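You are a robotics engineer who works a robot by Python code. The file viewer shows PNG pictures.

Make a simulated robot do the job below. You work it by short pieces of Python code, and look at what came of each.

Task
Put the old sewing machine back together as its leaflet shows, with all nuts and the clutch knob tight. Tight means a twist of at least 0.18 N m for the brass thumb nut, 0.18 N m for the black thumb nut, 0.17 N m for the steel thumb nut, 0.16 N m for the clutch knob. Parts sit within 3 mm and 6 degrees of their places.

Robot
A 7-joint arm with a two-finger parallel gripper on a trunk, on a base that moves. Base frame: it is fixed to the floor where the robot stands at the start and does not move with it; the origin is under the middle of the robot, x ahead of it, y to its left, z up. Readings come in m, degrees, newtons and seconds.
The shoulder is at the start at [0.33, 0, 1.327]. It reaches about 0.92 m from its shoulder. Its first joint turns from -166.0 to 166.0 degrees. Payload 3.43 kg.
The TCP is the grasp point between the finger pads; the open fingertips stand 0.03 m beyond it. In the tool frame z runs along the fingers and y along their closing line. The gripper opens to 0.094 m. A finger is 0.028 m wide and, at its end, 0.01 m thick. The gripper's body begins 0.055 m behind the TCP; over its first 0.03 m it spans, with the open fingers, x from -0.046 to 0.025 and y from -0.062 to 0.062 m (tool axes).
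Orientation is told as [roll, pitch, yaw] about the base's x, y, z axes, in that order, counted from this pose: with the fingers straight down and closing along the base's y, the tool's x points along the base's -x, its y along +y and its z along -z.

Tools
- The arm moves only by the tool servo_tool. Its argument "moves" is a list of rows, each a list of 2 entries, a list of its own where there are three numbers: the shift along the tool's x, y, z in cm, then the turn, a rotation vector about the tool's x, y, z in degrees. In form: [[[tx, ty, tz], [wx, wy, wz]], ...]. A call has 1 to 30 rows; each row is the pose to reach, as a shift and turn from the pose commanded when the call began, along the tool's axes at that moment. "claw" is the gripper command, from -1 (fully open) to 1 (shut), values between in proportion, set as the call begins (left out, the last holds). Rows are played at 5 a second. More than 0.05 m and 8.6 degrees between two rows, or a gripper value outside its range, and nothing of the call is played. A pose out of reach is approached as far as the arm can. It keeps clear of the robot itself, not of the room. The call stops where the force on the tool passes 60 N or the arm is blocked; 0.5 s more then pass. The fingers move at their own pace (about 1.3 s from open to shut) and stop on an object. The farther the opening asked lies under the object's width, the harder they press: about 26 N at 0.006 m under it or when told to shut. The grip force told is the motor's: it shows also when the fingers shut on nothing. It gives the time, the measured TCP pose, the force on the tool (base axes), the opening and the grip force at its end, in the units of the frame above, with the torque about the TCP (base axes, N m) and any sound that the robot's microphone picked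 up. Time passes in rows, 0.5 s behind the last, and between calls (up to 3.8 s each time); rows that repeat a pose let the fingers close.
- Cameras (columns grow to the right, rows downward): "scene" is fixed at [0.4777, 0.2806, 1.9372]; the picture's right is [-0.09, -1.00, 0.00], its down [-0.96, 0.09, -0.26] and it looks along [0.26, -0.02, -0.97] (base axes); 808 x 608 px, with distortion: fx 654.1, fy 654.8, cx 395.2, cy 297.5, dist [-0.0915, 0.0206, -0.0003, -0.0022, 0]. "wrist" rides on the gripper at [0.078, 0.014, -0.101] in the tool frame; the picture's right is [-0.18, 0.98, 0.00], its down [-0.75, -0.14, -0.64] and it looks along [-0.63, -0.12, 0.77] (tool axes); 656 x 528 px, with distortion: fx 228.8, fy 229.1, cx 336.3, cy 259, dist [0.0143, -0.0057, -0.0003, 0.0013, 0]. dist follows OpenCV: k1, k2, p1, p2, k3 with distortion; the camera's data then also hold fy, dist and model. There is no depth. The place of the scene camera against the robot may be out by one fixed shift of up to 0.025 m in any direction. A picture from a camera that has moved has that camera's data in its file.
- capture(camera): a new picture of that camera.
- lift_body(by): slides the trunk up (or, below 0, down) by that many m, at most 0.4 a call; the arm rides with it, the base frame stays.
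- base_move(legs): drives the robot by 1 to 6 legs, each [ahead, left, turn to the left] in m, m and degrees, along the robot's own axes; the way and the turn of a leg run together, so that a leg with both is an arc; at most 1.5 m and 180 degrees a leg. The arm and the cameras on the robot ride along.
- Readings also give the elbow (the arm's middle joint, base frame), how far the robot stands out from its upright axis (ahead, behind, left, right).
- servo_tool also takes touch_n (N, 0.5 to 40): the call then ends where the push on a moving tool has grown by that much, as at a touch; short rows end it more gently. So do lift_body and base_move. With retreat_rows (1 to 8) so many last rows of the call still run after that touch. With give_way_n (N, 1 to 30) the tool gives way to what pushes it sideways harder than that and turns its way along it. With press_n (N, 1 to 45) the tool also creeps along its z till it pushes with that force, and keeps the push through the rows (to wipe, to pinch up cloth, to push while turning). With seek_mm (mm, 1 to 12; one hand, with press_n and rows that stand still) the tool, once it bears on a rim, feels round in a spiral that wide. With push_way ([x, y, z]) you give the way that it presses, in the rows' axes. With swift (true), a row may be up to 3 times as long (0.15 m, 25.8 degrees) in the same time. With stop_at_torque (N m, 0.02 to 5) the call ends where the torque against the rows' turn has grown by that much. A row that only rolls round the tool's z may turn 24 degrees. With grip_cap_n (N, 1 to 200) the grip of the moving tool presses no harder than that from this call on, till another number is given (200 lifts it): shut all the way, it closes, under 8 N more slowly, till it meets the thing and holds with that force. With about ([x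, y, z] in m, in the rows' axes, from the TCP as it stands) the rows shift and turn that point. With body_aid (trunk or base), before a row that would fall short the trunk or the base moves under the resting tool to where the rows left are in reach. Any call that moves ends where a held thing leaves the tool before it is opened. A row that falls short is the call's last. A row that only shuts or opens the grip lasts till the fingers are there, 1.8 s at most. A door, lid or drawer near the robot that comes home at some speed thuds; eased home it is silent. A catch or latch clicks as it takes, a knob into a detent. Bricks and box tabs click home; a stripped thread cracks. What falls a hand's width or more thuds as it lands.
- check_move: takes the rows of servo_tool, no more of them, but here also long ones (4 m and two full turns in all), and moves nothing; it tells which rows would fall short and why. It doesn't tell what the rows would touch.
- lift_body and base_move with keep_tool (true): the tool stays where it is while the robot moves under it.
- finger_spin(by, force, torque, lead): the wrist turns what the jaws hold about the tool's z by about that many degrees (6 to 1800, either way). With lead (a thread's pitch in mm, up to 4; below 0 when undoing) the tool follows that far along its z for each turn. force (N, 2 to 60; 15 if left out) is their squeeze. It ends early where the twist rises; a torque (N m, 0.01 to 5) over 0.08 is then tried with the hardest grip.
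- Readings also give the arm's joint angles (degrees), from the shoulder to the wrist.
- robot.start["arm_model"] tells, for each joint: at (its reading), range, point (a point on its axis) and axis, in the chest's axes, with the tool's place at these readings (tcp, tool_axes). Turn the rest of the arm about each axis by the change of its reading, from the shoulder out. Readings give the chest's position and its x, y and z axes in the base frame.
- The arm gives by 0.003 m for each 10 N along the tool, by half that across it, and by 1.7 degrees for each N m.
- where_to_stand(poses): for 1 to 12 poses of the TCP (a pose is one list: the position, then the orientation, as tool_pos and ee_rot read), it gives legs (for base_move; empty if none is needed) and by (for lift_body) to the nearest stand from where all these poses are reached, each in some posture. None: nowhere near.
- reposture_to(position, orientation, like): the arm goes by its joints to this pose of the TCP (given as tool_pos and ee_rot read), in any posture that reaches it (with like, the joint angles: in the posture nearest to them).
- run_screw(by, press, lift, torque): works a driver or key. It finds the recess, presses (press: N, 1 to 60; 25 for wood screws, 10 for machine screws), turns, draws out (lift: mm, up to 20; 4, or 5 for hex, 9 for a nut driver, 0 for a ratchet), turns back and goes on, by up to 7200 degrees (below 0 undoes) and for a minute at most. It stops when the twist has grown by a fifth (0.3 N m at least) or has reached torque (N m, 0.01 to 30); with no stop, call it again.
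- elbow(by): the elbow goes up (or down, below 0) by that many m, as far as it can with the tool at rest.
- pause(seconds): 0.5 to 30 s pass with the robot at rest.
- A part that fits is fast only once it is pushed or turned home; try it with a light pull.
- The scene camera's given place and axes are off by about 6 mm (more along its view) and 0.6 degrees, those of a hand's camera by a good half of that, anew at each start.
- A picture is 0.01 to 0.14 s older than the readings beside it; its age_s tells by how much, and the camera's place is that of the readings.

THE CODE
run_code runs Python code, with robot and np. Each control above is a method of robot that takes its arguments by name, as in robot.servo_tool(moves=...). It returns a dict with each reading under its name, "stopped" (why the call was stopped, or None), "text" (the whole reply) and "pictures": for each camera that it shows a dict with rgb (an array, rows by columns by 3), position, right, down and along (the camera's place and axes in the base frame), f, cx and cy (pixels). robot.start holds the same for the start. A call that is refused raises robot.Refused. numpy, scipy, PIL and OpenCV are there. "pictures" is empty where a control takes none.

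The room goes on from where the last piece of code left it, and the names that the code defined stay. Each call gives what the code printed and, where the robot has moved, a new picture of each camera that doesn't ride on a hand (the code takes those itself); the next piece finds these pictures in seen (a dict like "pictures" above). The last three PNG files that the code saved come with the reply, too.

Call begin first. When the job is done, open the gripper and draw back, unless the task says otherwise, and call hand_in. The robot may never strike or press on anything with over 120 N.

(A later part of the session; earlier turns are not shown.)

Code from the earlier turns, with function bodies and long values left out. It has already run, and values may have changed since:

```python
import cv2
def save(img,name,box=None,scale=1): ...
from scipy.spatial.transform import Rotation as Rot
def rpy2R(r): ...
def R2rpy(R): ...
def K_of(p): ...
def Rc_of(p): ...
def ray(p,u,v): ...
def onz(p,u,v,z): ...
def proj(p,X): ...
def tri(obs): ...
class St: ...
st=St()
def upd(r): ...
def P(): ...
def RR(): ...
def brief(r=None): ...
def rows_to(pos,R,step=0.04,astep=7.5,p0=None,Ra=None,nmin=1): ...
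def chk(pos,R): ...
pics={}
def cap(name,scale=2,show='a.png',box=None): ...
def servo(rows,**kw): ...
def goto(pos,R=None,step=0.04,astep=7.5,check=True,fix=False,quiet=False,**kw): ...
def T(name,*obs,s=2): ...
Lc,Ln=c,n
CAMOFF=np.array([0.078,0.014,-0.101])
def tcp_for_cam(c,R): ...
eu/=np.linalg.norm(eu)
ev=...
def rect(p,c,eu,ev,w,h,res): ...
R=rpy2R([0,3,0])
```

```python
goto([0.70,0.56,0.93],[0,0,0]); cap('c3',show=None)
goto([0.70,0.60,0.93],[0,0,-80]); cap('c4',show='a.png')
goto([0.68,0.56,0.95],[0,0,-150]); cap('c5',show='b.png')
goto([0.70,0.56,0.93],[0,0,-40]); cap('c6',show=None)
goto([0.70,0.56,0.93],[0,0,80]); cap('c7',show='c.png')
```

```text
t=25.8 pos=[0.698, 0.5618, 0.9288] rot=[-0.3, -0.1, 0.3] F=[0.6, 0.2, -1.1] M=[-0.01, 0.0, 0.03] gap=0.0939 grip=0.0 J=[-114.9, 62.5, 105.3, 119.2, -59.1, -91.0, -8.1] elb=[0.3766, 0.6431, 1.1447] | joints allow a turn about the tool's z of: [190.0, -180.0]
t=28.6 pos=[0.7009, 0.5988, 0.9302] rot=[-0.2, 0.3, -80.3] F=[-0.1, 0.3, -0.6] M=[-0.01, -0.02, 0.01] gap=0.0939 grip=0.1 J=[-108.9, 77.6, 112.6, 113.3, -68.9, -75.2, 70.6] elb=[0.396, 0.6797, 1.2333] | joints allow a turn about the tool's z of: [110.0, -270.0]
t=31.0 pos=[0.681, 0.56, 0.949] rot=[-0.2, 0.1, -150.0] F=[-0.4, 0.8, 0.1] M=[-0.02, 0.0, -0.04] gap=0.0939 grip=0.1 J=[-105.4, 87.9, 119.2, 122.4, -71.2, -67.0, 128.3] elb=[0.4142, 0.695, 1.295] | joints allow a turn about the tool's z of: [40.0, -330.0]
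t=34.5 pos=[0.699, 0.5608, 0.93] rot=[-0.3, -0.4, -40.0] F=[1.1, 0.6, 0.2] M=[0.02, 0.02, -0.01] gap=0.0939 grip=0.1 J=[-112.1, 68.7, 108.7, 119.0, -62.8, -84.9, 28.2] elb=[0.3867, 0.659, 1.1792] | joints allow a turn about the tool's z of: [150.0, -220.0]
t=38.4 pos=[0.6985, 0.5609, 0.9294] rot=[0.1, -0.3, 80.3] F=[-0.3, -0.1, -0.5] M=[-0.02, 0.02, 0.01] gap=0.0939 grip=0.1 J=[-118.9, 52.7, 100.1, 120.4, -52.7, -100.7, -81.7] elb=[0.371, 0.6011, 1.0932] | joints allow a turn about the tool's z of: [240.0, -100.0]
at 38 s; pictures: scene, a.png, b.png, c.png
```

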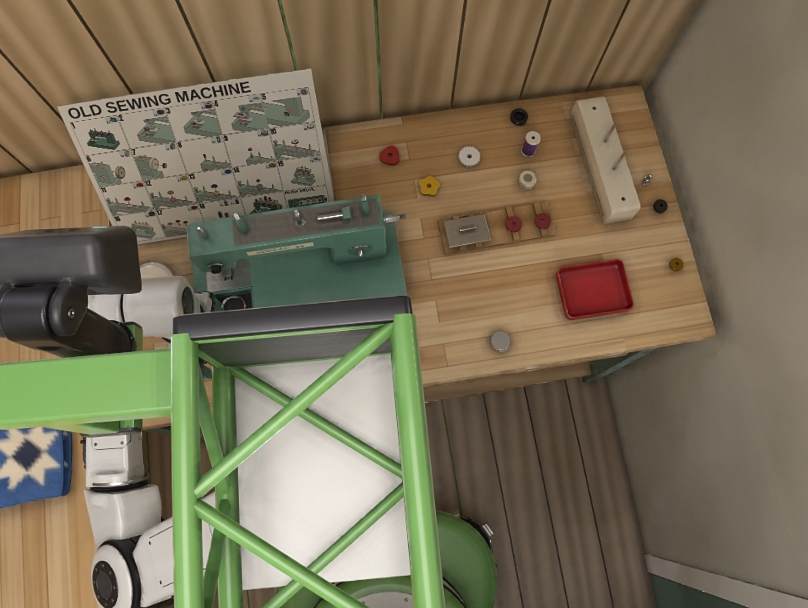

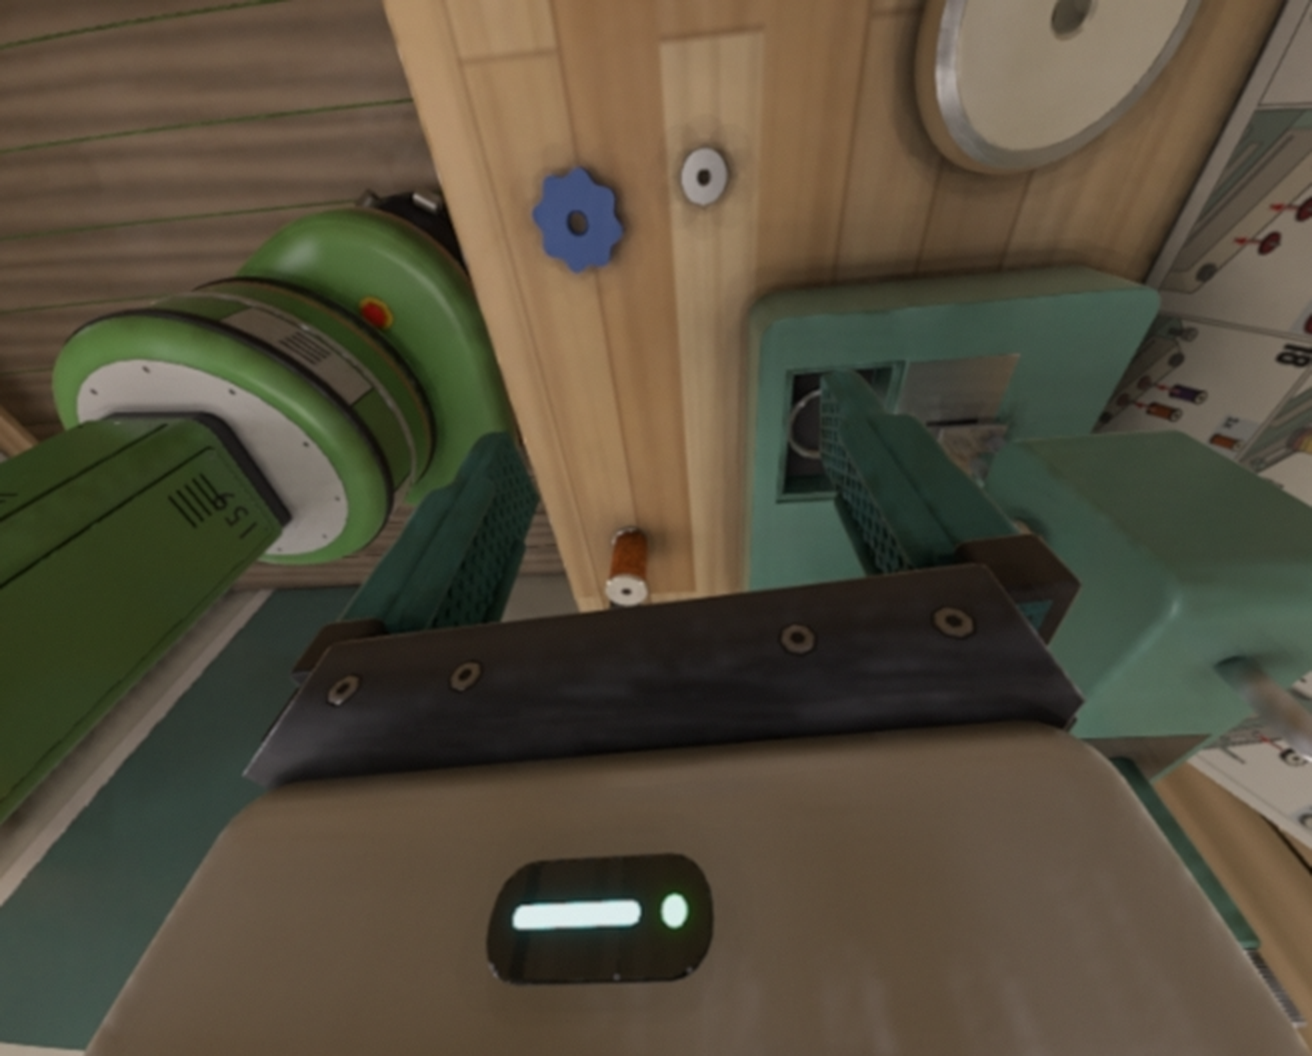

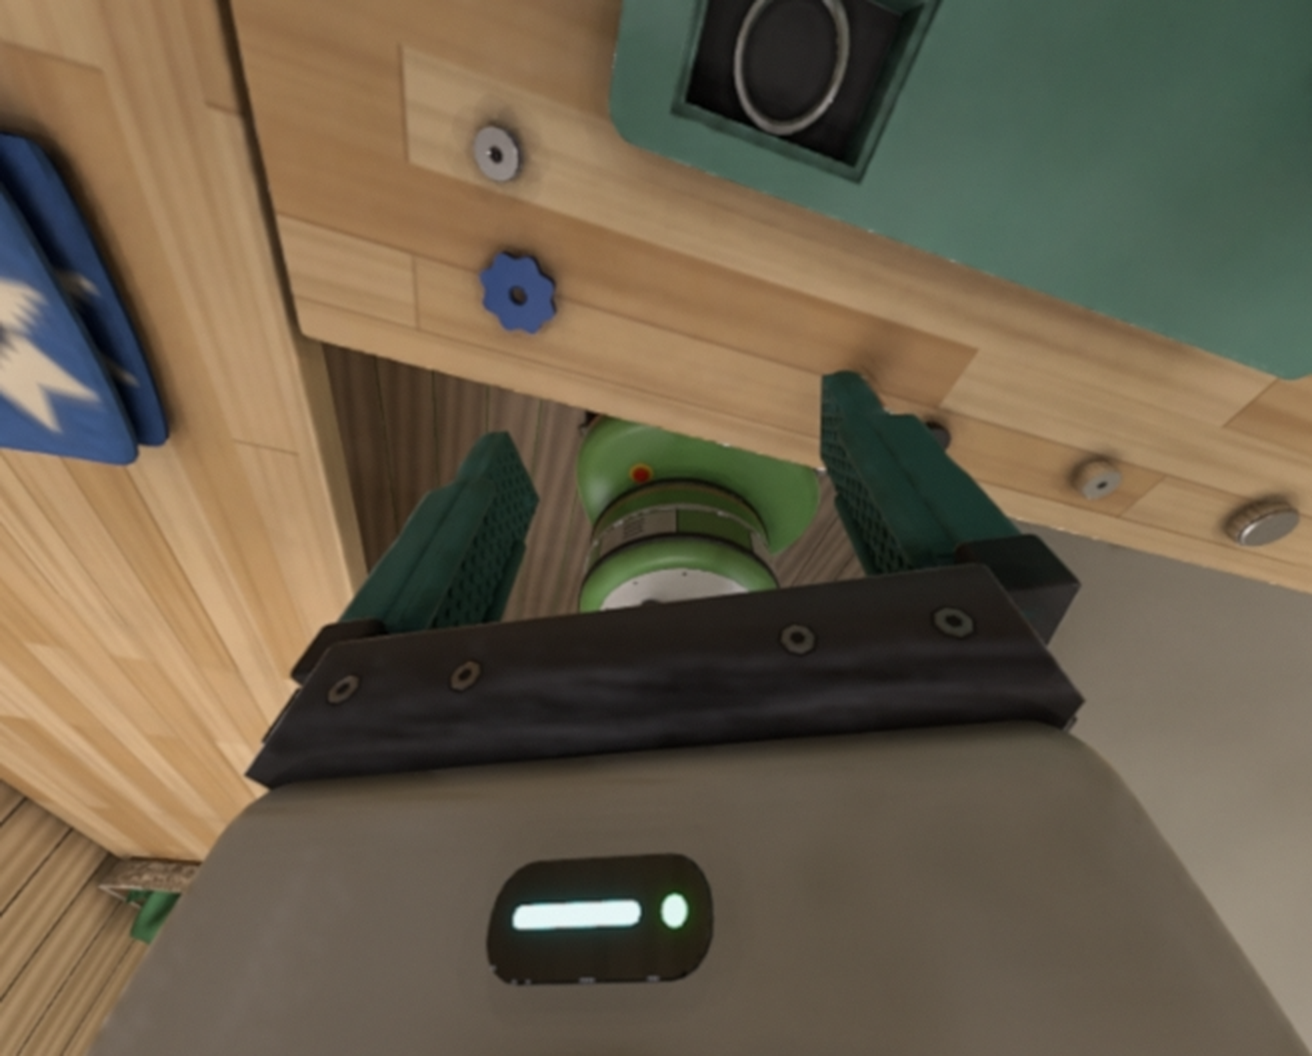

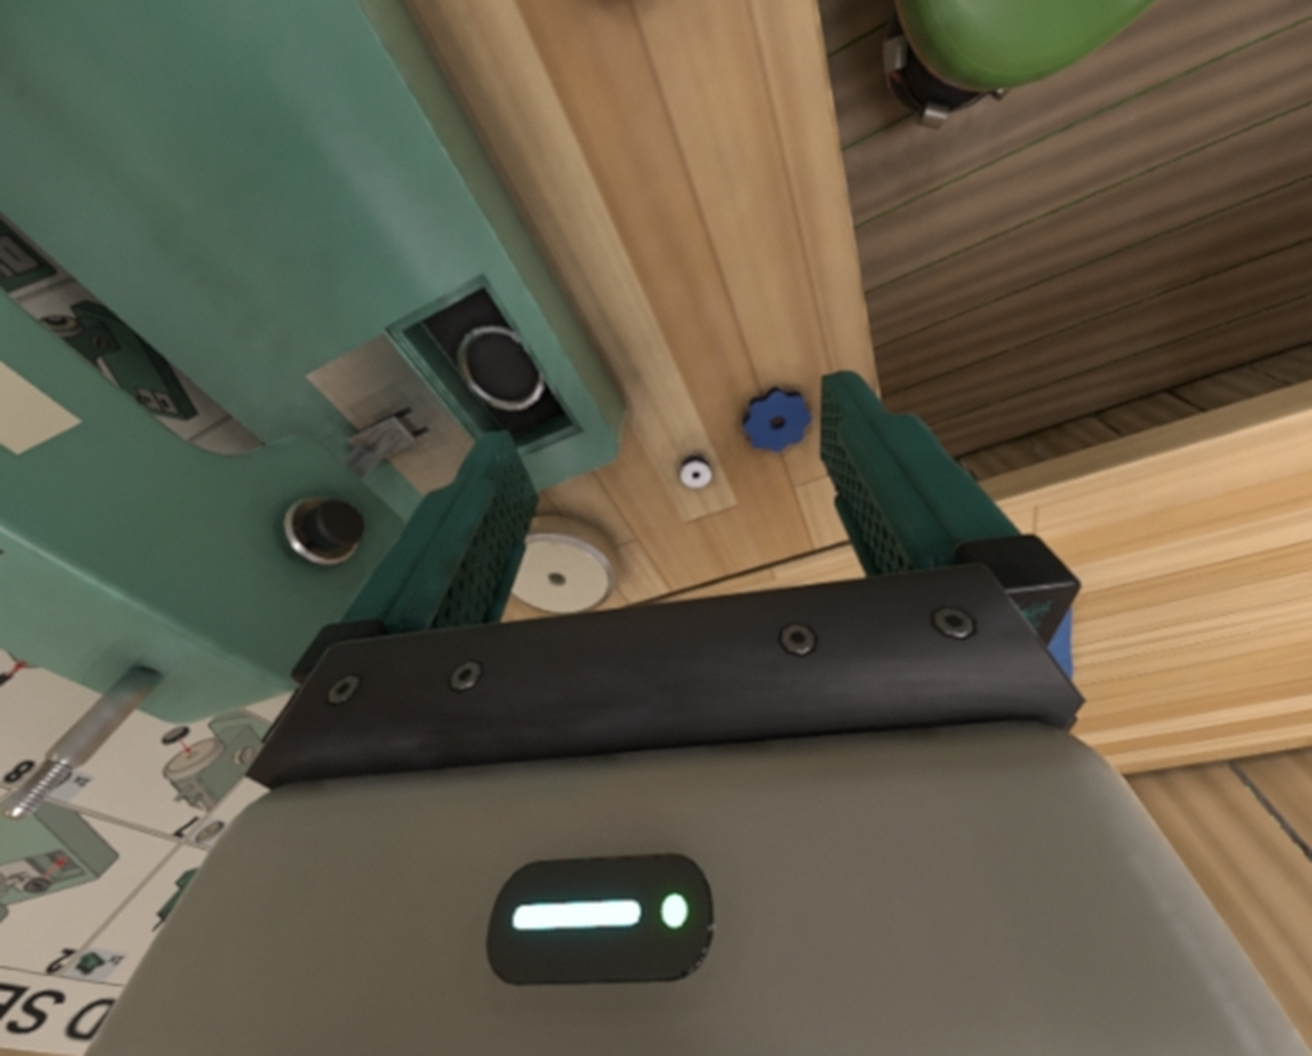

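```python
for k,p in pics.items():
    print(k, p['R'].T@(p['position']-p['tcp']), Rot.from_matrix(Rc_of(p)@p['R']).as_rotvec(degrees=True))
pts={}
pts['bob']=T('bob',('c0',734,97),('c1',765,227),('c2',904,169),('c4',704,177),('c5',496,155),('c7',696,475))
pts['blue']=T('blue',('c1',724,92),('c4',578,222),('c5',518,294),('c7',778,423))
pts['wheel']=T('wheel',('c0',811,299),('c2',935,410),('c4',1071,14),('c7',557,579),('o2',1266,161),('o3',1039,50))
pts['orange']=T('orange',('c0',335,77),('c1',300,221),('c2',197,226),('c4',626,591))
pts['bn1']=T('bn1',('c0',266,88),('c1',223,216),('c2',56,181))
pts['steel']=T('steel',('c0',109,167),('c1',48,293),('c5',1102,485))
pts['pl1']=T('pl1',('c0',799,42),('c1',838,169),('c2',1040,63),('c4',660,39),('c5',409,163),('c7',736,504))
pts['pl2']=T('pl2',('c0',803,125),('c1',840,252),('c2',1000,193),('c4',764,30),('c5',401,45),('c7',687,521))
pts['pl3']=T('pl3',('c0',347,197),('c1',325,320),('c2',256,307),('c5',978,348))
```

```text
o1 [ 0.0766  0.0145 -0.1002] [ 28.8401  34.8854 -95.9512]
o2 [ 0.0774  0.0142 -0.1009] [ 28.7976  34.9487 -95.9477]
o3 [ 0.0761  0.0146 -0.1009] [ 28.9235  35.0134 -96.0923]
o4 [ 0.0764  0.0156 -0.1007] [ 28.9327  35.0234 -96.1333]
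l0 [ 0.0759  0.0149 -0.1026] [ 29.0168  34.8944 -96.0233]
l1 [ 0.0758  0.015  -0.101 ] [ 28.9644  34.9781 -96.1205]
l2 [ 0.0772  0.0154 -0.1018] [ 28.9138  34.7677 -96.0053]
m0 [ 0.0766  0.0159 -0.1009] [ 28.9471  34.8608 -95.9421]
m1 [ 0.0762  0.0158 -0.1008] [ 29.0691  34.845  -96.1617]
m2 [ 0.0776  0.0154 -0.102 ] [ 28.9373  34.9331 -96.0006]
c0 [ 0.0766  0.0156 -0.1029] [ 28.9992  34.8668 -95.8514]
c1 [ 0.0755  0.0154 -0.1021] [ 29.1235  34.8493 -96.0783]
c2 [ 0.0783  0.015  -0.1001] [ 28.9752  34.8725 -96.0085]
c3 [ 0.0744  0.0154 -0.1013] [ 29.0413  34.9928 -95.9459]
c4 [ 0.078   0.016  -0.1014] [ 29.1582  35.0069 -96.0661]
c5 [ 0.0775  0.0137 -0.1027] [ 28.9577  34.8677 -95.9628]
c6 [ 0.0769  0.0154 -0.1019] [ 29.0311  34.9373 -95.9739]
c7 [ 0.0773  0.0133 -0.102 ] [ 28.6883  34.9948 -96.0397]
bob [0.7174 0.6618 0.7683] [[2.2, 1.4], [0.9, 0.7], [1.1, 2.7], [0.4, 0.7], [4.3, 2.9], [2.5, -1.1]]
blue [0.657  0.6457 0.7645] [[2.3, 2.0], [1.3, -0.4], [2.6, 1.6], [2.0, 0.0]]
wheel [0.8478 0.7069 0.7835] [[-0.0, 0.6], [0.6, 1.7], [-3.0, 3.5], [2.9, -1.7], [0.4, 1.6], [-0.1, 1.2]]
orange [0.6649 0.4267 0.8113] [[-0.0, 0.2], [-0.5, -0.5], [0.5, 1.1], [-0.1, -0.4]]
bn1 [0.6548 0.3585 0.7718] [[-0.0, 0.4], [-0.3, -0.9], [0.8, 0.7]]
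steel [0.6696 0.2145 0.7681] [[1.0, 0.9], [0.4, -0.9], [0.8, 0.8]]
pl1 [0.6987 0.7063 0.7566] [[1.9, 1.3], [2.0, 0.3], [-0.0, 3.5], [1.0, 2.5], [4.5, 1.7], [2.9, -0.7]]
pl2 [0.7408 0.7089 0.7575] [[2.0, 1.5], [1.2, 0.5], [-0.9, 2.4], [-0.0, 1.0], [5.0, 4.3], [1.8, -0.3]]
pl3 [0.7185 0.365  0.7544] [[1.5, 1.2], [-0.0, -0.7], [1.6, -0.5], [1.4, 2.0]]
at 38 s; pictures: none, as the robot has not moved
```

```python
OBS={
'bob':[('c0',734,97),('c1',765,227),('c2',904,169),('c4',704,177),('c5',496,155),('c7',696,475)],
'blue':[('c1',724,92),('c4',578,222),('c5',518,294),('c7',778,423)],
'wheel':[('c0',811,299),('c2',935,410),('c4',1071,14),('c7',557,579),('o2',1266,161),('o3',1039,50)],
'orange':[('c0',335,77),('c1',300,221),('c2',197,226),('c4',626,591)],
'bn1':[('c0',266,88),('c1',223,216),('c2',56,181)],
'steel':[('c0',109,167),('c1',48,293),('c5',1102,485)],
'pl1':[('c0',799,42),('c1',838,169),('c2',1040,63),('c4',660,39),('c5',409,163),('c7',736,504)],
'pl2':[('c0',803,125),('c1',840,252),('c2',1000,193),('c4',764,30),('c5',401,45),('c7',687,521)],
'pl3':[('c0',347,197),('c1',325,320),('c2',256,307),('c5',978,348)],
'red':[('o2',673,501),('o3',514,428),('o4',322,302),('o1',1090,490)],
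'yellow':[('o2',597,457),('o4',175,245),('o1',1039,438)],
'white':[('o2',541,509),('o3',381,439),('o4',164,318)],
'l_red11':[('o2',1240,428),('o3',997,353),('o4',841,185),('c0',818,528)],
'l_blue':[('o2',1015,470),('o3',789,399),('o4',597,255),('c0',639,560)],
'l_yel':[('o2',1124,450),('o3',889,378),('o4',711,222),('c0',725,546)],
}
from scipy.optimize import least_squares
def corr(p,x):
    q=dict(p); Rc=Rc_of(p)
    q['position']=np.array(p['position'])+Rc.T@x[:3]
    Rn=Rot.from_rotvec(x[3:6]).as_matrix()@Rc
    q['right'],q['down'],q['along']=Rn
    return q
def BA(OBS,pv=False,sp=0.0007,sr=0.1):
    names=list(OBS); views=sorted({o[0] for n in names for o in OBS[n]})
    X0=[tri([(pics[a],(u+.5)/2-.5,(v+.5)/2-.5) for a,u,v in OBS[n]])[0] for n in names]
    x0=np.r_[np.zeros(6),np.ravel(X0),np.zeros(6*len(views) if pv else 0)]
    N=6+3*len(names)
    def f(x):
        Q={v:corr(pics[v],x[:6]+(x[N+6*i:N+6*i+6] if pv else 0)) for i,v in enumerate(views)}
        res=[]
        for i,n in enumerate(names):
            for a,u,v in OBS[n]:
                res+=list((proj(Q[a],x[6+3*i:9+3*i])-[(u+.5)/2-.5,(v+.5)/2-.5])/0.35)
        if pv:
            d=x[N:].reshape(-1,6); res+=list((d[:,:3]/sp).ravel())+list((d[:,3:]/np.radians(sr)).ravel())
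        return np.array(res)
    s=least_squares(f,x0,x_scale=0.001,loss='soft_l1')
    cov=np.linalg.inv(s.jac.T@s.jac)
    no=sum(len(OBS[n]) for n in names)*2
    print('rms px',np.sqrt(np.mean(s.fun[:no]**2))*0.35,'x',s.x[:3]*1000,np.degrees(s.x[3:6]),'sd',np.sqrt(np.diag(cov))[:3]*1000,np.degrees(np.sqrt(np.diag(cov))[3:6]))
    for i,n in enumerate(names): print(n,s.x[6+3*i:9+3*i])
    if pv:
        for i,v in enumerate(views): print(v,s.x[N+6*i:N+6*i+3]*1000,np.degrees(s.x[N+6*i+3:N+6*i+6]))
    return s
s=BA(OBS); s2=BA(OBS,True)
```

```text
rms px 0.5055110796216085 x [ 1.4208 -3.1457  6.8301] [ 0.0262 -0.0702 -0.1513] sd [0.3572 0.8249 0.4443] [0.0994 0.0633 0.044 ]
bob [0.7183 0.6607 0.7665]
blue [0.6584 0.6447 0.7627]
wheel [0.8494 0.7063 0.7793]
orange [0.6678 0.4319 0.8087]
bn1 [0.658  0.3652 0.77  ]
steel [0.6721 0.2276 0.7712]
pl1 [0.7001 0.705  0.7545]
pl2 [0.7414 0.7075 0.7561]
pl3 [0.7196 0.3721 0.7555]
red [1.0806 0.2336 0.7622]
yellow [1.0062 0.1641 0.7615]
white [1.0643 0.0728 0.7593]
l_red11 [1.0107 0.693  0.8733]
l_blue [1.0184 0.5322 0.8753]
l_yel [1.0142 0.6115 0.8756]
rms px 0.3102849943130469 x [ 1.6016 -0.3466  5.4112] [-0.1727 -0.1288 -0.0476] sd [0.7216 2.0351 1.8195] [0.152  0.135  0.0992]
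bob [0.7182 0.6609 0.7697]
blue [0.6581 0.6445 0.765 ]
wheel [0.8485 0.707  0.7822]
orange [0.6683 0.4319 0.8124]
bn1 [0.6585 0.3657 0.7743]
steel [0.6728 0.2289 0.775 ]
pl1 [0.6999 0.7049 0.7579]
pl2 [0.7412 0.7073 0.7591]
pl3 [0.72   0.3724 0.7593]
red [1.0798 0.2339 0.7648]
yellow [1.0051 0.1637 0.7649]
white [1.0616 0.0762 0.7655]
l_red11 [1.0095 0.6931 0.8762]
l_blue [1.0176 0.5326 0.8779]
l_yel [1.0129 0.6116 0.8785]
c0 [-0.2074 -0.0879  0.5024] [-0.0148  0.0036 -0.053 ]
c1 [-0.1375  0.2291 -0.1891] [-0.0003  0.0748  0.0073]
c2 [ 0.1849  0.7321 -0.0904] [ 0.0873 -0.0031  0.0046]
c4 [-0.4579 -0.7905  0.0068] [-0.034  -0.0135  0.0863]
c5 [ 0.2902 -0.3549  0.1286] [-0.02    0.0087 -0.0272]
c7 [ 0.1511 -0.1487  0.0033] [-0.0124 -0.0263 -0.0252]
o1 [-0.0631 -0.0437  0.0451] [-0.0057  0.012   0.0114]
o2 [0.0714 0.2981 0.0456] [-0.0012 -0.0152 -0.1231]
o3 [ 0.132  -0.1421  0.1354] [ 0.0109 -0.0549  0.0409]
o4 [-0.0154  0.2777 -0.703 ] [0.0094 0.0215 0.0558]
at 38 s; pictures: none, as the robot has not moved
```

```python
goto([0.70,0.54,0.90],[0,0,0]); cap('f0',show=None); g0=st.r['finger_gap']
Z=[[[0,0,0],[0,0,0]]]
def claw(c,**kw):
    r=servo(Z,claw=c,**kw); return r
for n,c in (('f1',0.0),('f2',0.6),('f3',1.0)):
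    r=claw(c); brief(r); p=cap(n,show=None); p['gap']=r['finger_gap']
pics['f0']['gap']=g0
box=(230,160,470,310)
save(pics['f0']['rgb'],'a.png',box,6); save(pics['f1']['rgb'],'b.png',box,6); save(pics['f3']['rgb'],'c.png',box,6)
```

```text
t=41.0 pos=[0.7022, 0.539, 0.9009] rot=[-0.2, 0.2, -0.5] F=[0.1, 0.4, 1.2] M=[-0.01, -0.03, -0.01] gap=0.0939 grip=0.0 J=[-109.8, 67.4, 113.1, 118.7, -59.0, -82.4, -15.4] elb=[0.3983, 0.6578, 1.1681] | joints allow a turn about the tool's z of: [130.0, -190.0]
t=42.1 pos=[0.7025, 0.5392, 0.9007] rot=[-0.3, 0.0, -0.1] F=[-0.1, -0.3, 0.2] M=[0.0, 0.02, -0.01] gap=0.0467 grip=0.0 J=[-109.8, 67.3, 113.1, 118.6, -59.1, -82.4, -15.5] elb=[0.3983, 0.6578, 1.1681] | mean force: [0.21, 0.18, 0.01] | joints allow a turn about the tool's z of: [130.0, -190.0]
t=43.3 pos=[0.7026, 0.5393, 0.9004] rot=[-0.3, 0.0, -0.1] F=[-1.0, 0.0, -0.3] M=[0.01, -0.03, 0.0] gap=0.0186 grip=0.1 J=[-109.8, 67.3, 113.1, 118.6, -59.0, -82.4, -15.5] elb=[0.3983, 0.6578, 1.1681] | mean force: [0.04, 0.06, 0.19] | joints allow a turn about the tool's z of: [130.0, -190.0]
t=44.3 pos=[0.7027, 0.5394, 0.9011] rot=[-0.3, 0.0, -0.1] F=[0.5, -0.5, 0.0] M=[-0.02, 0.0, -0.01] gap=0.0002 grip=20.2 J=[-109.8, 67.3, 113.0, 118.6, -59.1, -82.5, -15.5] elb=[0.3983, 0.6578, 1.1681] | mean force: [0.0, 0.12, 0.18] | joints allow a turn about the tool's z of: [130.0, -190.0]
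at 44 s; pictures: scene, a.png, b.png, c.png
```

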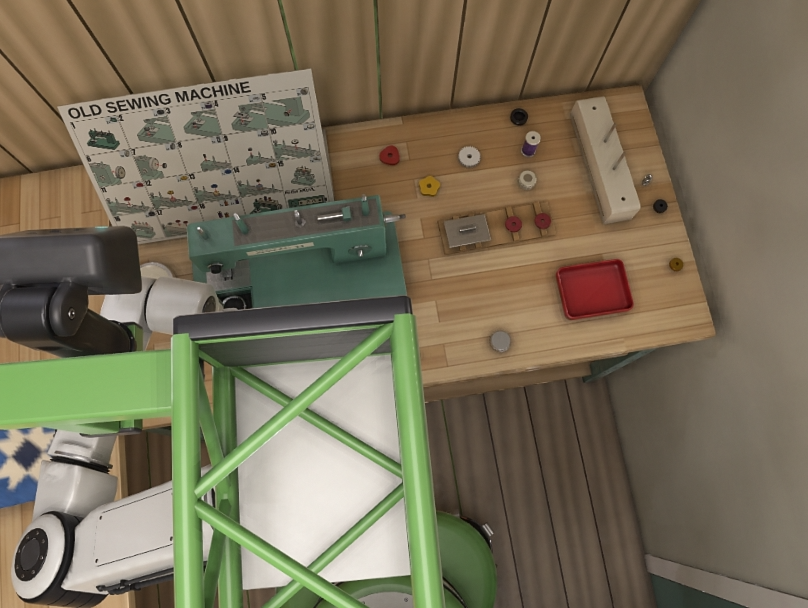

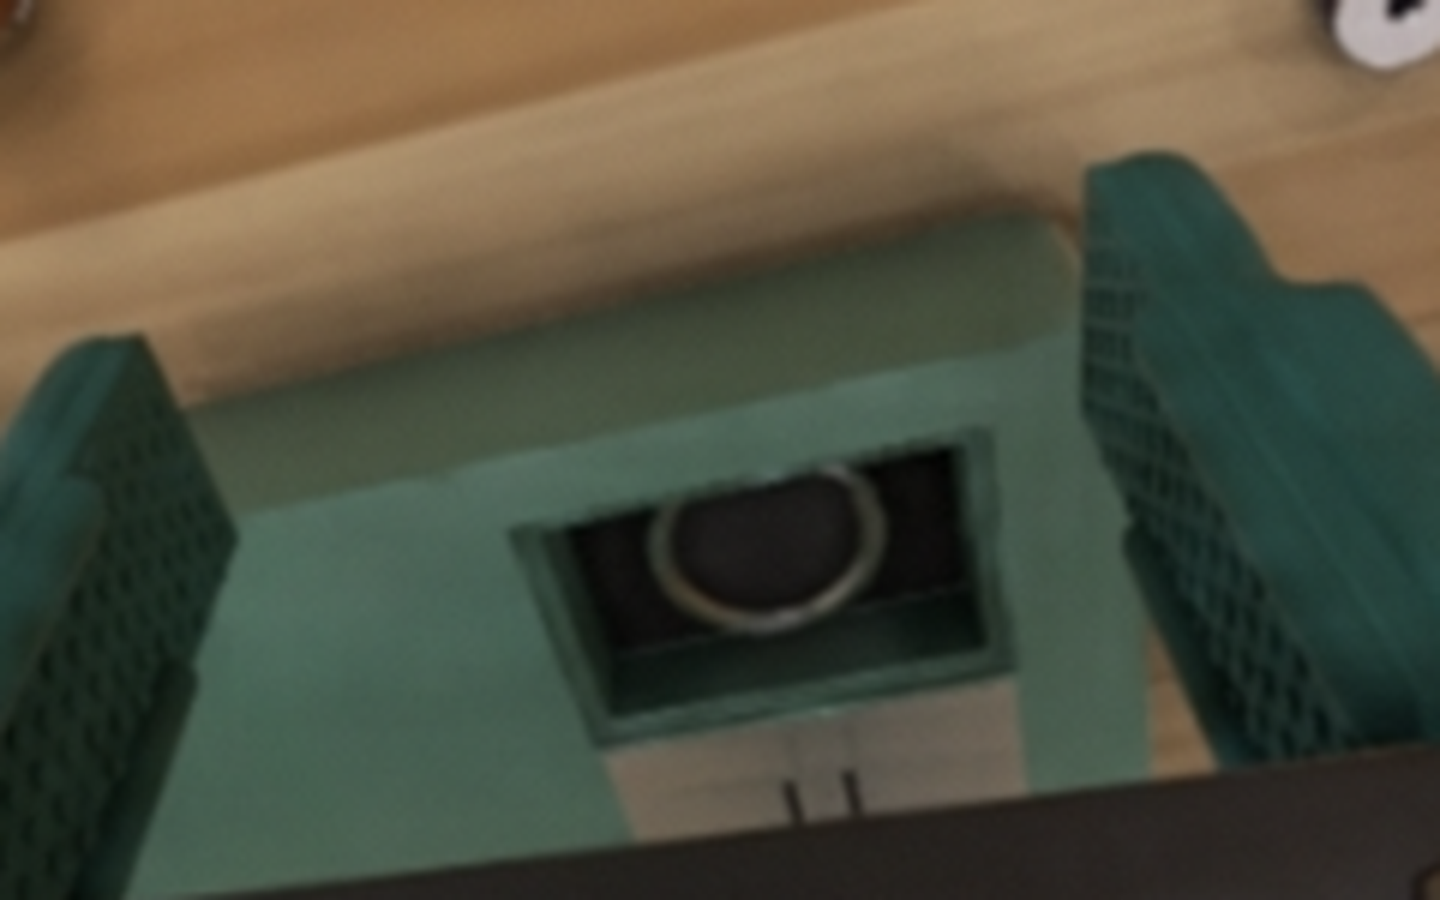

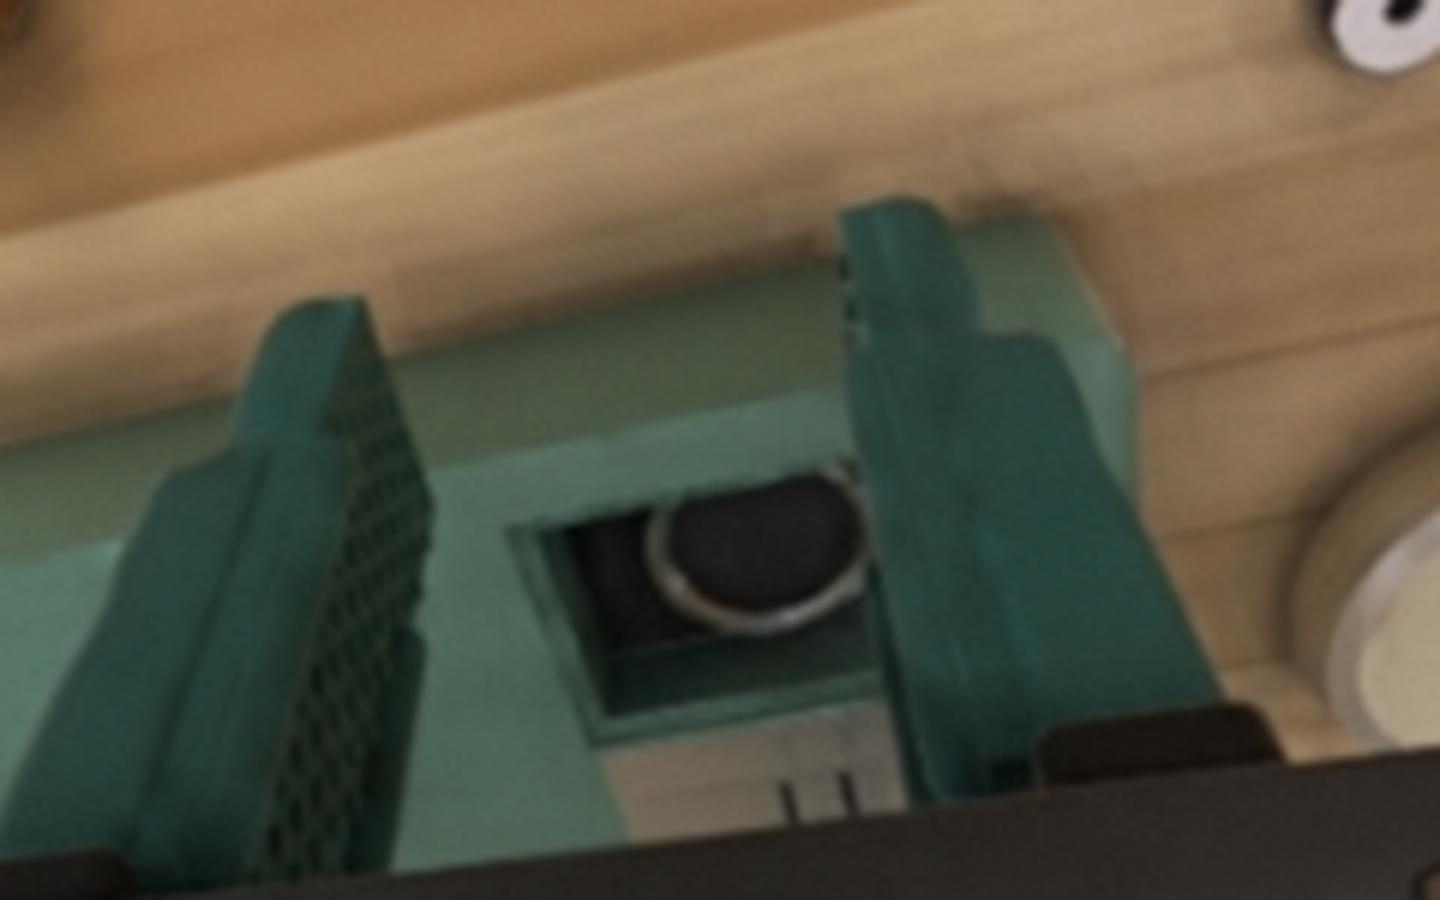

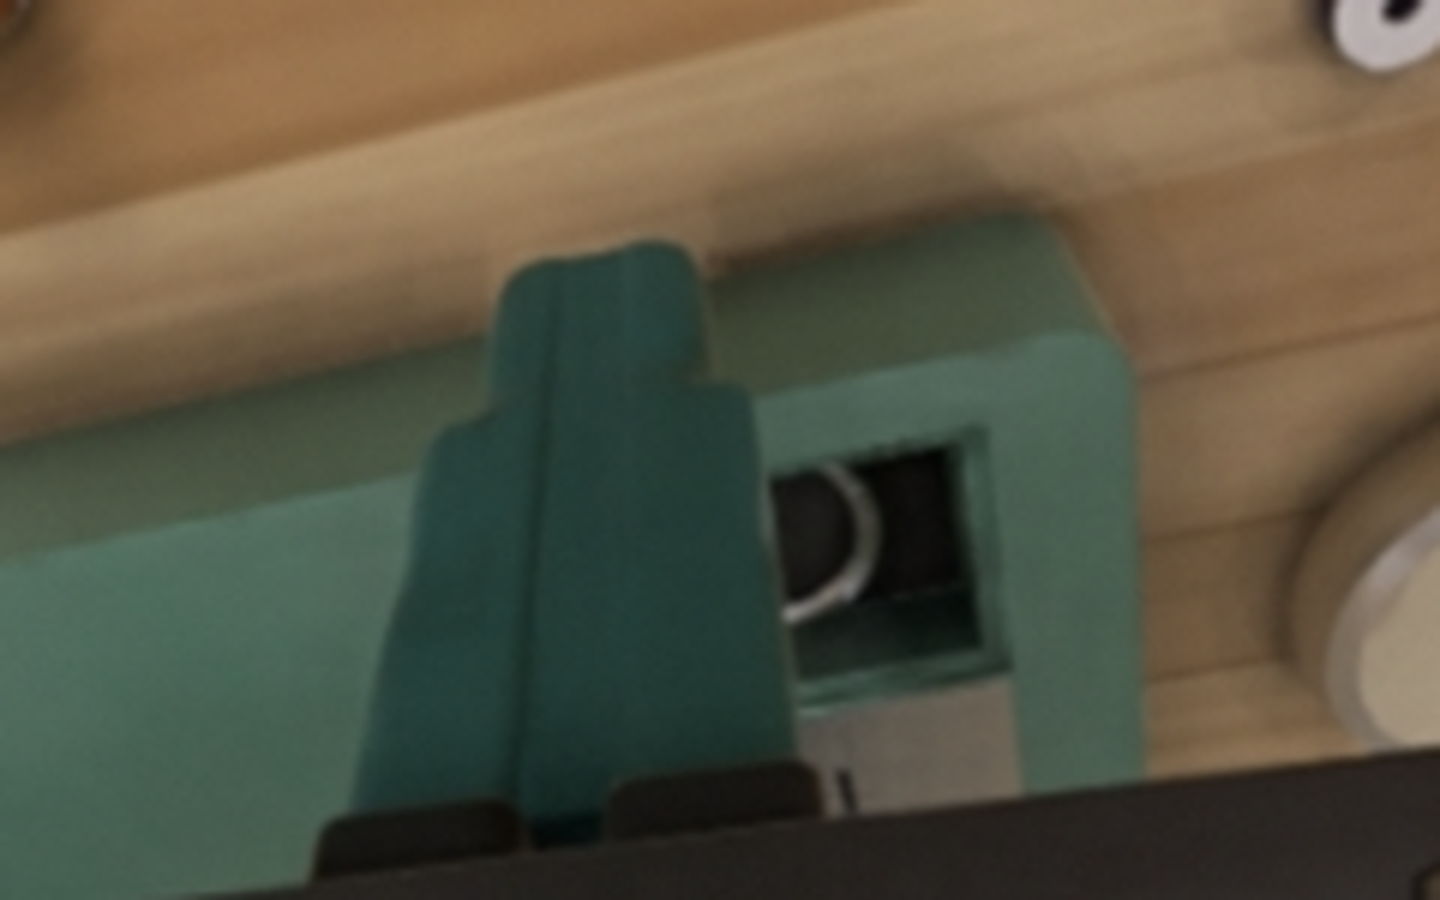

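```python
# nominal camera in tool frame (mean over pictures)
Cn=np.mean([p['R'].T@(p['position']-p['tcp']) for p in pics.values()],0)
Rn=Rot.from_matrix([Rc_of(p)@p['R'] for p in pics.values()]).mean().as_matrix()
print(Cn,Rn)
toolcam=dict(pics['f0']); toolcam['position']=Cn; toolcam['right'],toolcam['down'],toolcam['along']=Rn
def c6(u,v,box=(230,160),s=6): return np.array([box[0]+(u+.5)/s-.5,box[1]+(v+.5)/s-.5])
FO=[(+1,-.04695,c6(142,333)),(-1,-.04695,c6(238,540)),(1,.04695,c6(1086,166)),(-1,.04695,c6(1081,410)),(1,-.02335,c6(360,296)),(-1,-.02335,c6(434,503)),(1,.02335,c6(838,212))]
def ff(x):
    q=corr(toolcam,x[:6])
    return np.r_[np.ravel([(proj(q,[s*x[6],y+np.sign(y)*x[7],0.03])-uv)/0.3 for s,y,uv in FO]),x[3:6]/np.radians(0.2),x[7]/0.0002]
sf=least_squares(ff,np.r_[np.zeros(6),0.012,0],x_scale=0.001); print(sf.x*1000,sf.fun.round(1)); print(corr(toolcam,sf.x[:6])['position'], corr(toolcam,s.x[:6])['position'],corr(toolcam,s2.x[:6])['position'])
print(np.sqrt(np.diag(np.linalg.inv(sf.jac.T@sf.jac)))*1000)
```

```text
[ 0.0769  0.0149 -0.1016] [[-0.1841  0.9829 -0.0001]
 [-0.7535 -0.1412 -0.6421]
 [-0.6311 -0.1181  0.7667]]
[ 1.6527 -0.9946  7.7561 -0.0361  0.0268  0.5976 13.3895  0.3756] [-0.9 -0.  -0.4 -1.2  0.6  0.9  0.1 -1.3  1.  -0.7  1.1  2.4 -1.5 -0.
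 -0.   0.   0.2  1.9]
[ 0.0724  0.0158 -0.095 ] [ 0.0747  0.0159 -0.0943] [ 0.0734  0.0159 -0.0972]
[0.4946 0.5055 0.6034 3.3942 3.1188 1.6986 0.1014 0.1533]
at 44 s; pictures: none, as the robot has not moved
```

```python
def toolpose(p,w=0.5):
    # w: weight of the picture's own pose
    Rp=Rc_of(p).T@Rn; 
    Rm=Rot.from_matrix([Rp,p['R']]).mean([w+1e-9,1-w+1e-9]).as_matrix()
    tp=p['position']-Rp@Cn
    return w*tp+(1-w)*p['tcp'],Rm
def camfrom(t,R,tc):
    q=dict(tc); q['position']=t+R@tc['position']; M=Rc_of(tc)@R.T; q['right'],q['down'],q['along']=M; return q
def BA2(OBS,w,pv=False,sp=0.0004,sr=0.06,verbose=False):
    names=list(OBS); views=sorted({o[0] for n in names for o in OBS[n]})
    X0=[tri([(pics[a],(u+.5)/2-.5,(v+.5)/2-.5) for a,u,v in OBS[n]])[0] for n in names]
    x0=np.r_[np.zeros(6),0.0134,0,np.ravel(X0),np.zeros(6*len(views) if pv else 0)]
    N=8+3*len(names); TP={v:toolpose(pics[v],w) for v in views}
    def f(x):
        tc=corr(toolcam,x[:6]); Q={}
        for i,v in enumerate(views):
            t,R=TP[v]
            if pv: d=x[N+6*i:N+6*i+6]; t=t+d[:3]; R=Rot.from_rotvec(d[3:]).as_matrix()@R
            Q[v]=camfrom(t,R,tc)
        res=[]
        for i,n in enumerate(names):
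            for a,u,v in OBS[n]:
                res+=list((proj(Q[a],x[8+3*i:11+3*i])-[(u+.5)/2-.5,(v+.5)/2-.5])/0.35)
        res+=list(np.ravel([(proj(tc,[s*x[6],y+np.sign(y)*x[7],0.03])-uv)/0.4 for s,y,uv in FO]))+[x[7]/0.0003]
        if pv:
            d=x[N:].reshape(-1,6); res+=list((d[:,:3]/sp).ravel())+list((d[:,3:]/np.radians(sr)).ravel())
        return np.array(res)
    s=least_squares(f,x0,x_scale=0.001,loss='soft_l1')
    no=sum(len(OBS[n]) for n in names)*2
    print(w,'rms px',np.sqrt(np.mean(s.fun[:no]**2))*0.35,'cam',corr(toolcam,s.x[:6])['position'],np.degrees(s.x[3:6]),s.x[6:8])
    if verbose:
        for i,n in enumerate(names): print(n,s.x[8+3*i:11+3*i])
    return s
for w_ in (0,0.5,0.75,1): BA2(OBS,w_)
s3=BA2(OBS,0.6,True,verbose=True)
```

```text
0 rms px 0.5759717390663857 cam [ 0.0737  0.0154 -0.0979] [-0.1438 -0.2474  0.1398] [0.0136 0.0011]
0.5 rms px 0.38580657276203184 cam [ 0.0732  0.0154 -0.0972] [-0.2186 -0.1685 -0.0027] [0.0136 0.001 ]
0.75 rms px 0.4272511183967643 cam [ 0.0729  0.0154 -0.0969] [-0.2568 -0.1332 -0.0709] [0.0136 0.0009]
1 rms px 0.538514273614134 cam [ 0.0727  0.0154 -0.0966] [-0.2923 -0.0982 -0.1204] [0.0136 0.0008]
0.6 rms px 0.31831837656399 cam [ 0.0731  0.0154 -0.0972] [-0.238  -0.1719  0.0044] [0.0136 0.0009]
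bob [0.7176 0.6603 0.7706]
blue [0.6577 0.6439 0.7662]
wheel [0.8476 0.7064 0.7829]
orange [0.6682 0.4321 0.8132]
bn1 [0.6584 0.366  0.7751]
steel [0.6728 0.2296 0.7757]
pl1 [0.6994 0.7042 0.7587]
pl2 [0.7406 0.7066 0.7599]
pl3 [0.7197 0.3728 0.76  ]
red [1.0794 0.2344 0.7651]
yellow [1.0051 0.1643 0.7652]
white [1.0619 0.0765 0.7653]
l_red11 [1.0083 0.6926 0.8768]
l_blue [1.0168 0.5326 0.8782]
l_yel [1.0119 0.6113 0.879 ]
at 44 s; pictures: none, as the robot has not moved
```

```python
TC=corr(toolcam,s3.x[:6]); TC={k:v for k,v in TC.items() if k not in('rgb','tcp','R')}
raw=dict(pics); pics={}
def fixpic(p):
    t,R=toolpose(p,0.5); q=camfrom(t,R,TC); q['rgb']=p['rgb']; q['tcp']=t; q['R']=R; return q
for k,p in raw.items(): pics[k]=fixpic(p)
def cap(name,scale=2,show='a.png',box=None):
    r=robot.capture(camera='wrist'); p=r['pictures']['wrist']; p['tcp']=P(); p['R']=RR(); raw[name]=p; pics[name]=fixpic(p)
    if show: save(p['rgb'],show,box,scale)
    return pics[name]
M={}
M['postL']=T('postL',('o2',1197,373),('o3',752,318),('o4',262,106))
M['cam']=T('cam',('o2',933,403),('o3',560,342),('o4',65,160),('c0',339,560))
M['postR']=T('postR',('o2',711,478),('o3',346,419),('c0',147,628),('c1',78,877))
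M['pres']=T('pres',('o3',895,247),('o2',1305,312),('c7',14,810),('c0',600,499))
M['armNR']=T('armNR',('o2',647,383),('o3',321,311),('c0',171,518),('c1',114,711),('c2',177,791))
M['dial']=T('dial',('o2',712,290),('o3',424,209),('c0',293,424),('c1',259,574),('c2',279,624))
M['recNR']=T('recNR',('c0',524,238),('c1',523,380),('c2',558,403),('c5',860,183),('c7',484,275),('c4',776,502))
M['recNL']=T('recNL',('c0',637,204),('c1',654,347),('c2',731,362),('c5',670,112),('c7',581,430),('c4',785,369))
M['recFR']=T('recFR',('c0',557,320),('c1',561,457),('c2',601,471),('c7',385,331))
M['recFL']=T('recFL',('c0',657,296),('c1',673,432),('c2',746,443),('c4',905,361))
M['ring']=T('ring',('c0',596,260),('c1',604,392),('c7',502,368),('o2',1063,104))
M['tens']=T('tens',('c1',603,543),('c7',339,522))
```

```text
postL [0.8684 0.488  1.0156] [[-0.8, 1.1], [0.5, -0.4], [-1.2, -1.4]]
cam [0.8745 0.3985 0.9922] [[-0.0, -0.2], [-0.0, -0.1], [-1.1, 0.5], [0.7, -0.1]]
postR [0.8804 0.2912 1.0184] [[1.4, 0.7], [-1.3, 1.4], [0.1, -0.9], [0.3, -1.5]]
pres [0.8644 0.5527 0.9863] [[-0.8, -0.1], [1.0, 0.3], [1.7, -0.6], [-0.1, 0.1]]
armNR [0.8561 0.2625 0.9478] [[0.8, -1.5], [-0.9, 1.3], [-0.0, 0.5], [-0.2, 0.2], [0.5, -1.2]]
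dial [0.8383 0.3074 0.867 ] [[1.0, 1.1], [-0.4, 0.3], [-0.3, -0.6], [-0.0, 0.0], [-0.8, -0.6]]
recNR [0.7633 0.5063 0.8102] [[-0.1, 0.3], [-0.3, -0.1], [0.1, -0.2], [-0.7, 0.2], [-0.5, 0.3], [-0.1, -0.1]]
recNL [0.7584 0.5873 0.8095] [[-0.2, -0.2], [-1.2, 0.2], [0.8, -0.7], [0.4, -0.3], [0.7, 0.4], [1.0, -0.4]]
recFR [0.819  0.5101 0.8098] [[0.1, 0.4], [-0.8, -0.5], [1.0, 0.1], [-0.0, -0.1]]
recFL [0.8151 0.5899 0.8095] [[0.5, -0.8], [0.1, 0.1], [-1.0, 0.1], [1.0, -0.0]]
ring [0.788  0.5481 0.7909] [[0.1, 0.0], [-0.1, 0.2], [0.2, 0.1], [-0.1, -0.2]]
tens [0.8236 0.5502 0.8989] [[0.1, -0.5], [-0.7, 0.3]]
at 44 s; pictures: none, as the robot has not moved
```

```python
YAW=3.5
claw(-1)
goto([0.765,0.545,0.885],[0,-18,YAW]); cap('h1',show=None)
save(pics['h1']['rgb'],'a.png',(200,40,480,320),4)
goto([0.775,0.545,0.93],[0,-8,YAW]); cap('h2',show=None)
save(pics['h2']['rgb'],'b.png',(200,0,480,280),4)
```

```text
t=47.3 pos=[0.7661, 0.5435, 0.8856] rot=[0.1, -18.1, 3.0] F=[-0.1, -0.1, 0.3] M=[0.0, -0.01, 0.02] gap=0.0939 grip=0.1 J=[-113.1, 60.6, 112.0, 116.5, -49.4, -68.3, -15.0] elb=[0.3896, 0.6335, 1.1315] | joints allow a turn about the tool's z of: [100.0, -200.0]
t=48.1 pos=[0.7744, 0.5466, 0.9293] rot=[0.2, -7.9, 3.8] F=[-0.3, -0.4, 0.8] M=[0.01, -0.01, -0.04] gap=0.0939 grip=0.0 J=[-103.7, 64.5, 103.8, 115.3, -58.5, -82.0, -19.0] elb=[0.437, 0.6615, 1.1557] | joints allow a turn about the tool's z of: [130.0, -190.0]
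at 48 s; pictures: scene, a.png, b.png
```

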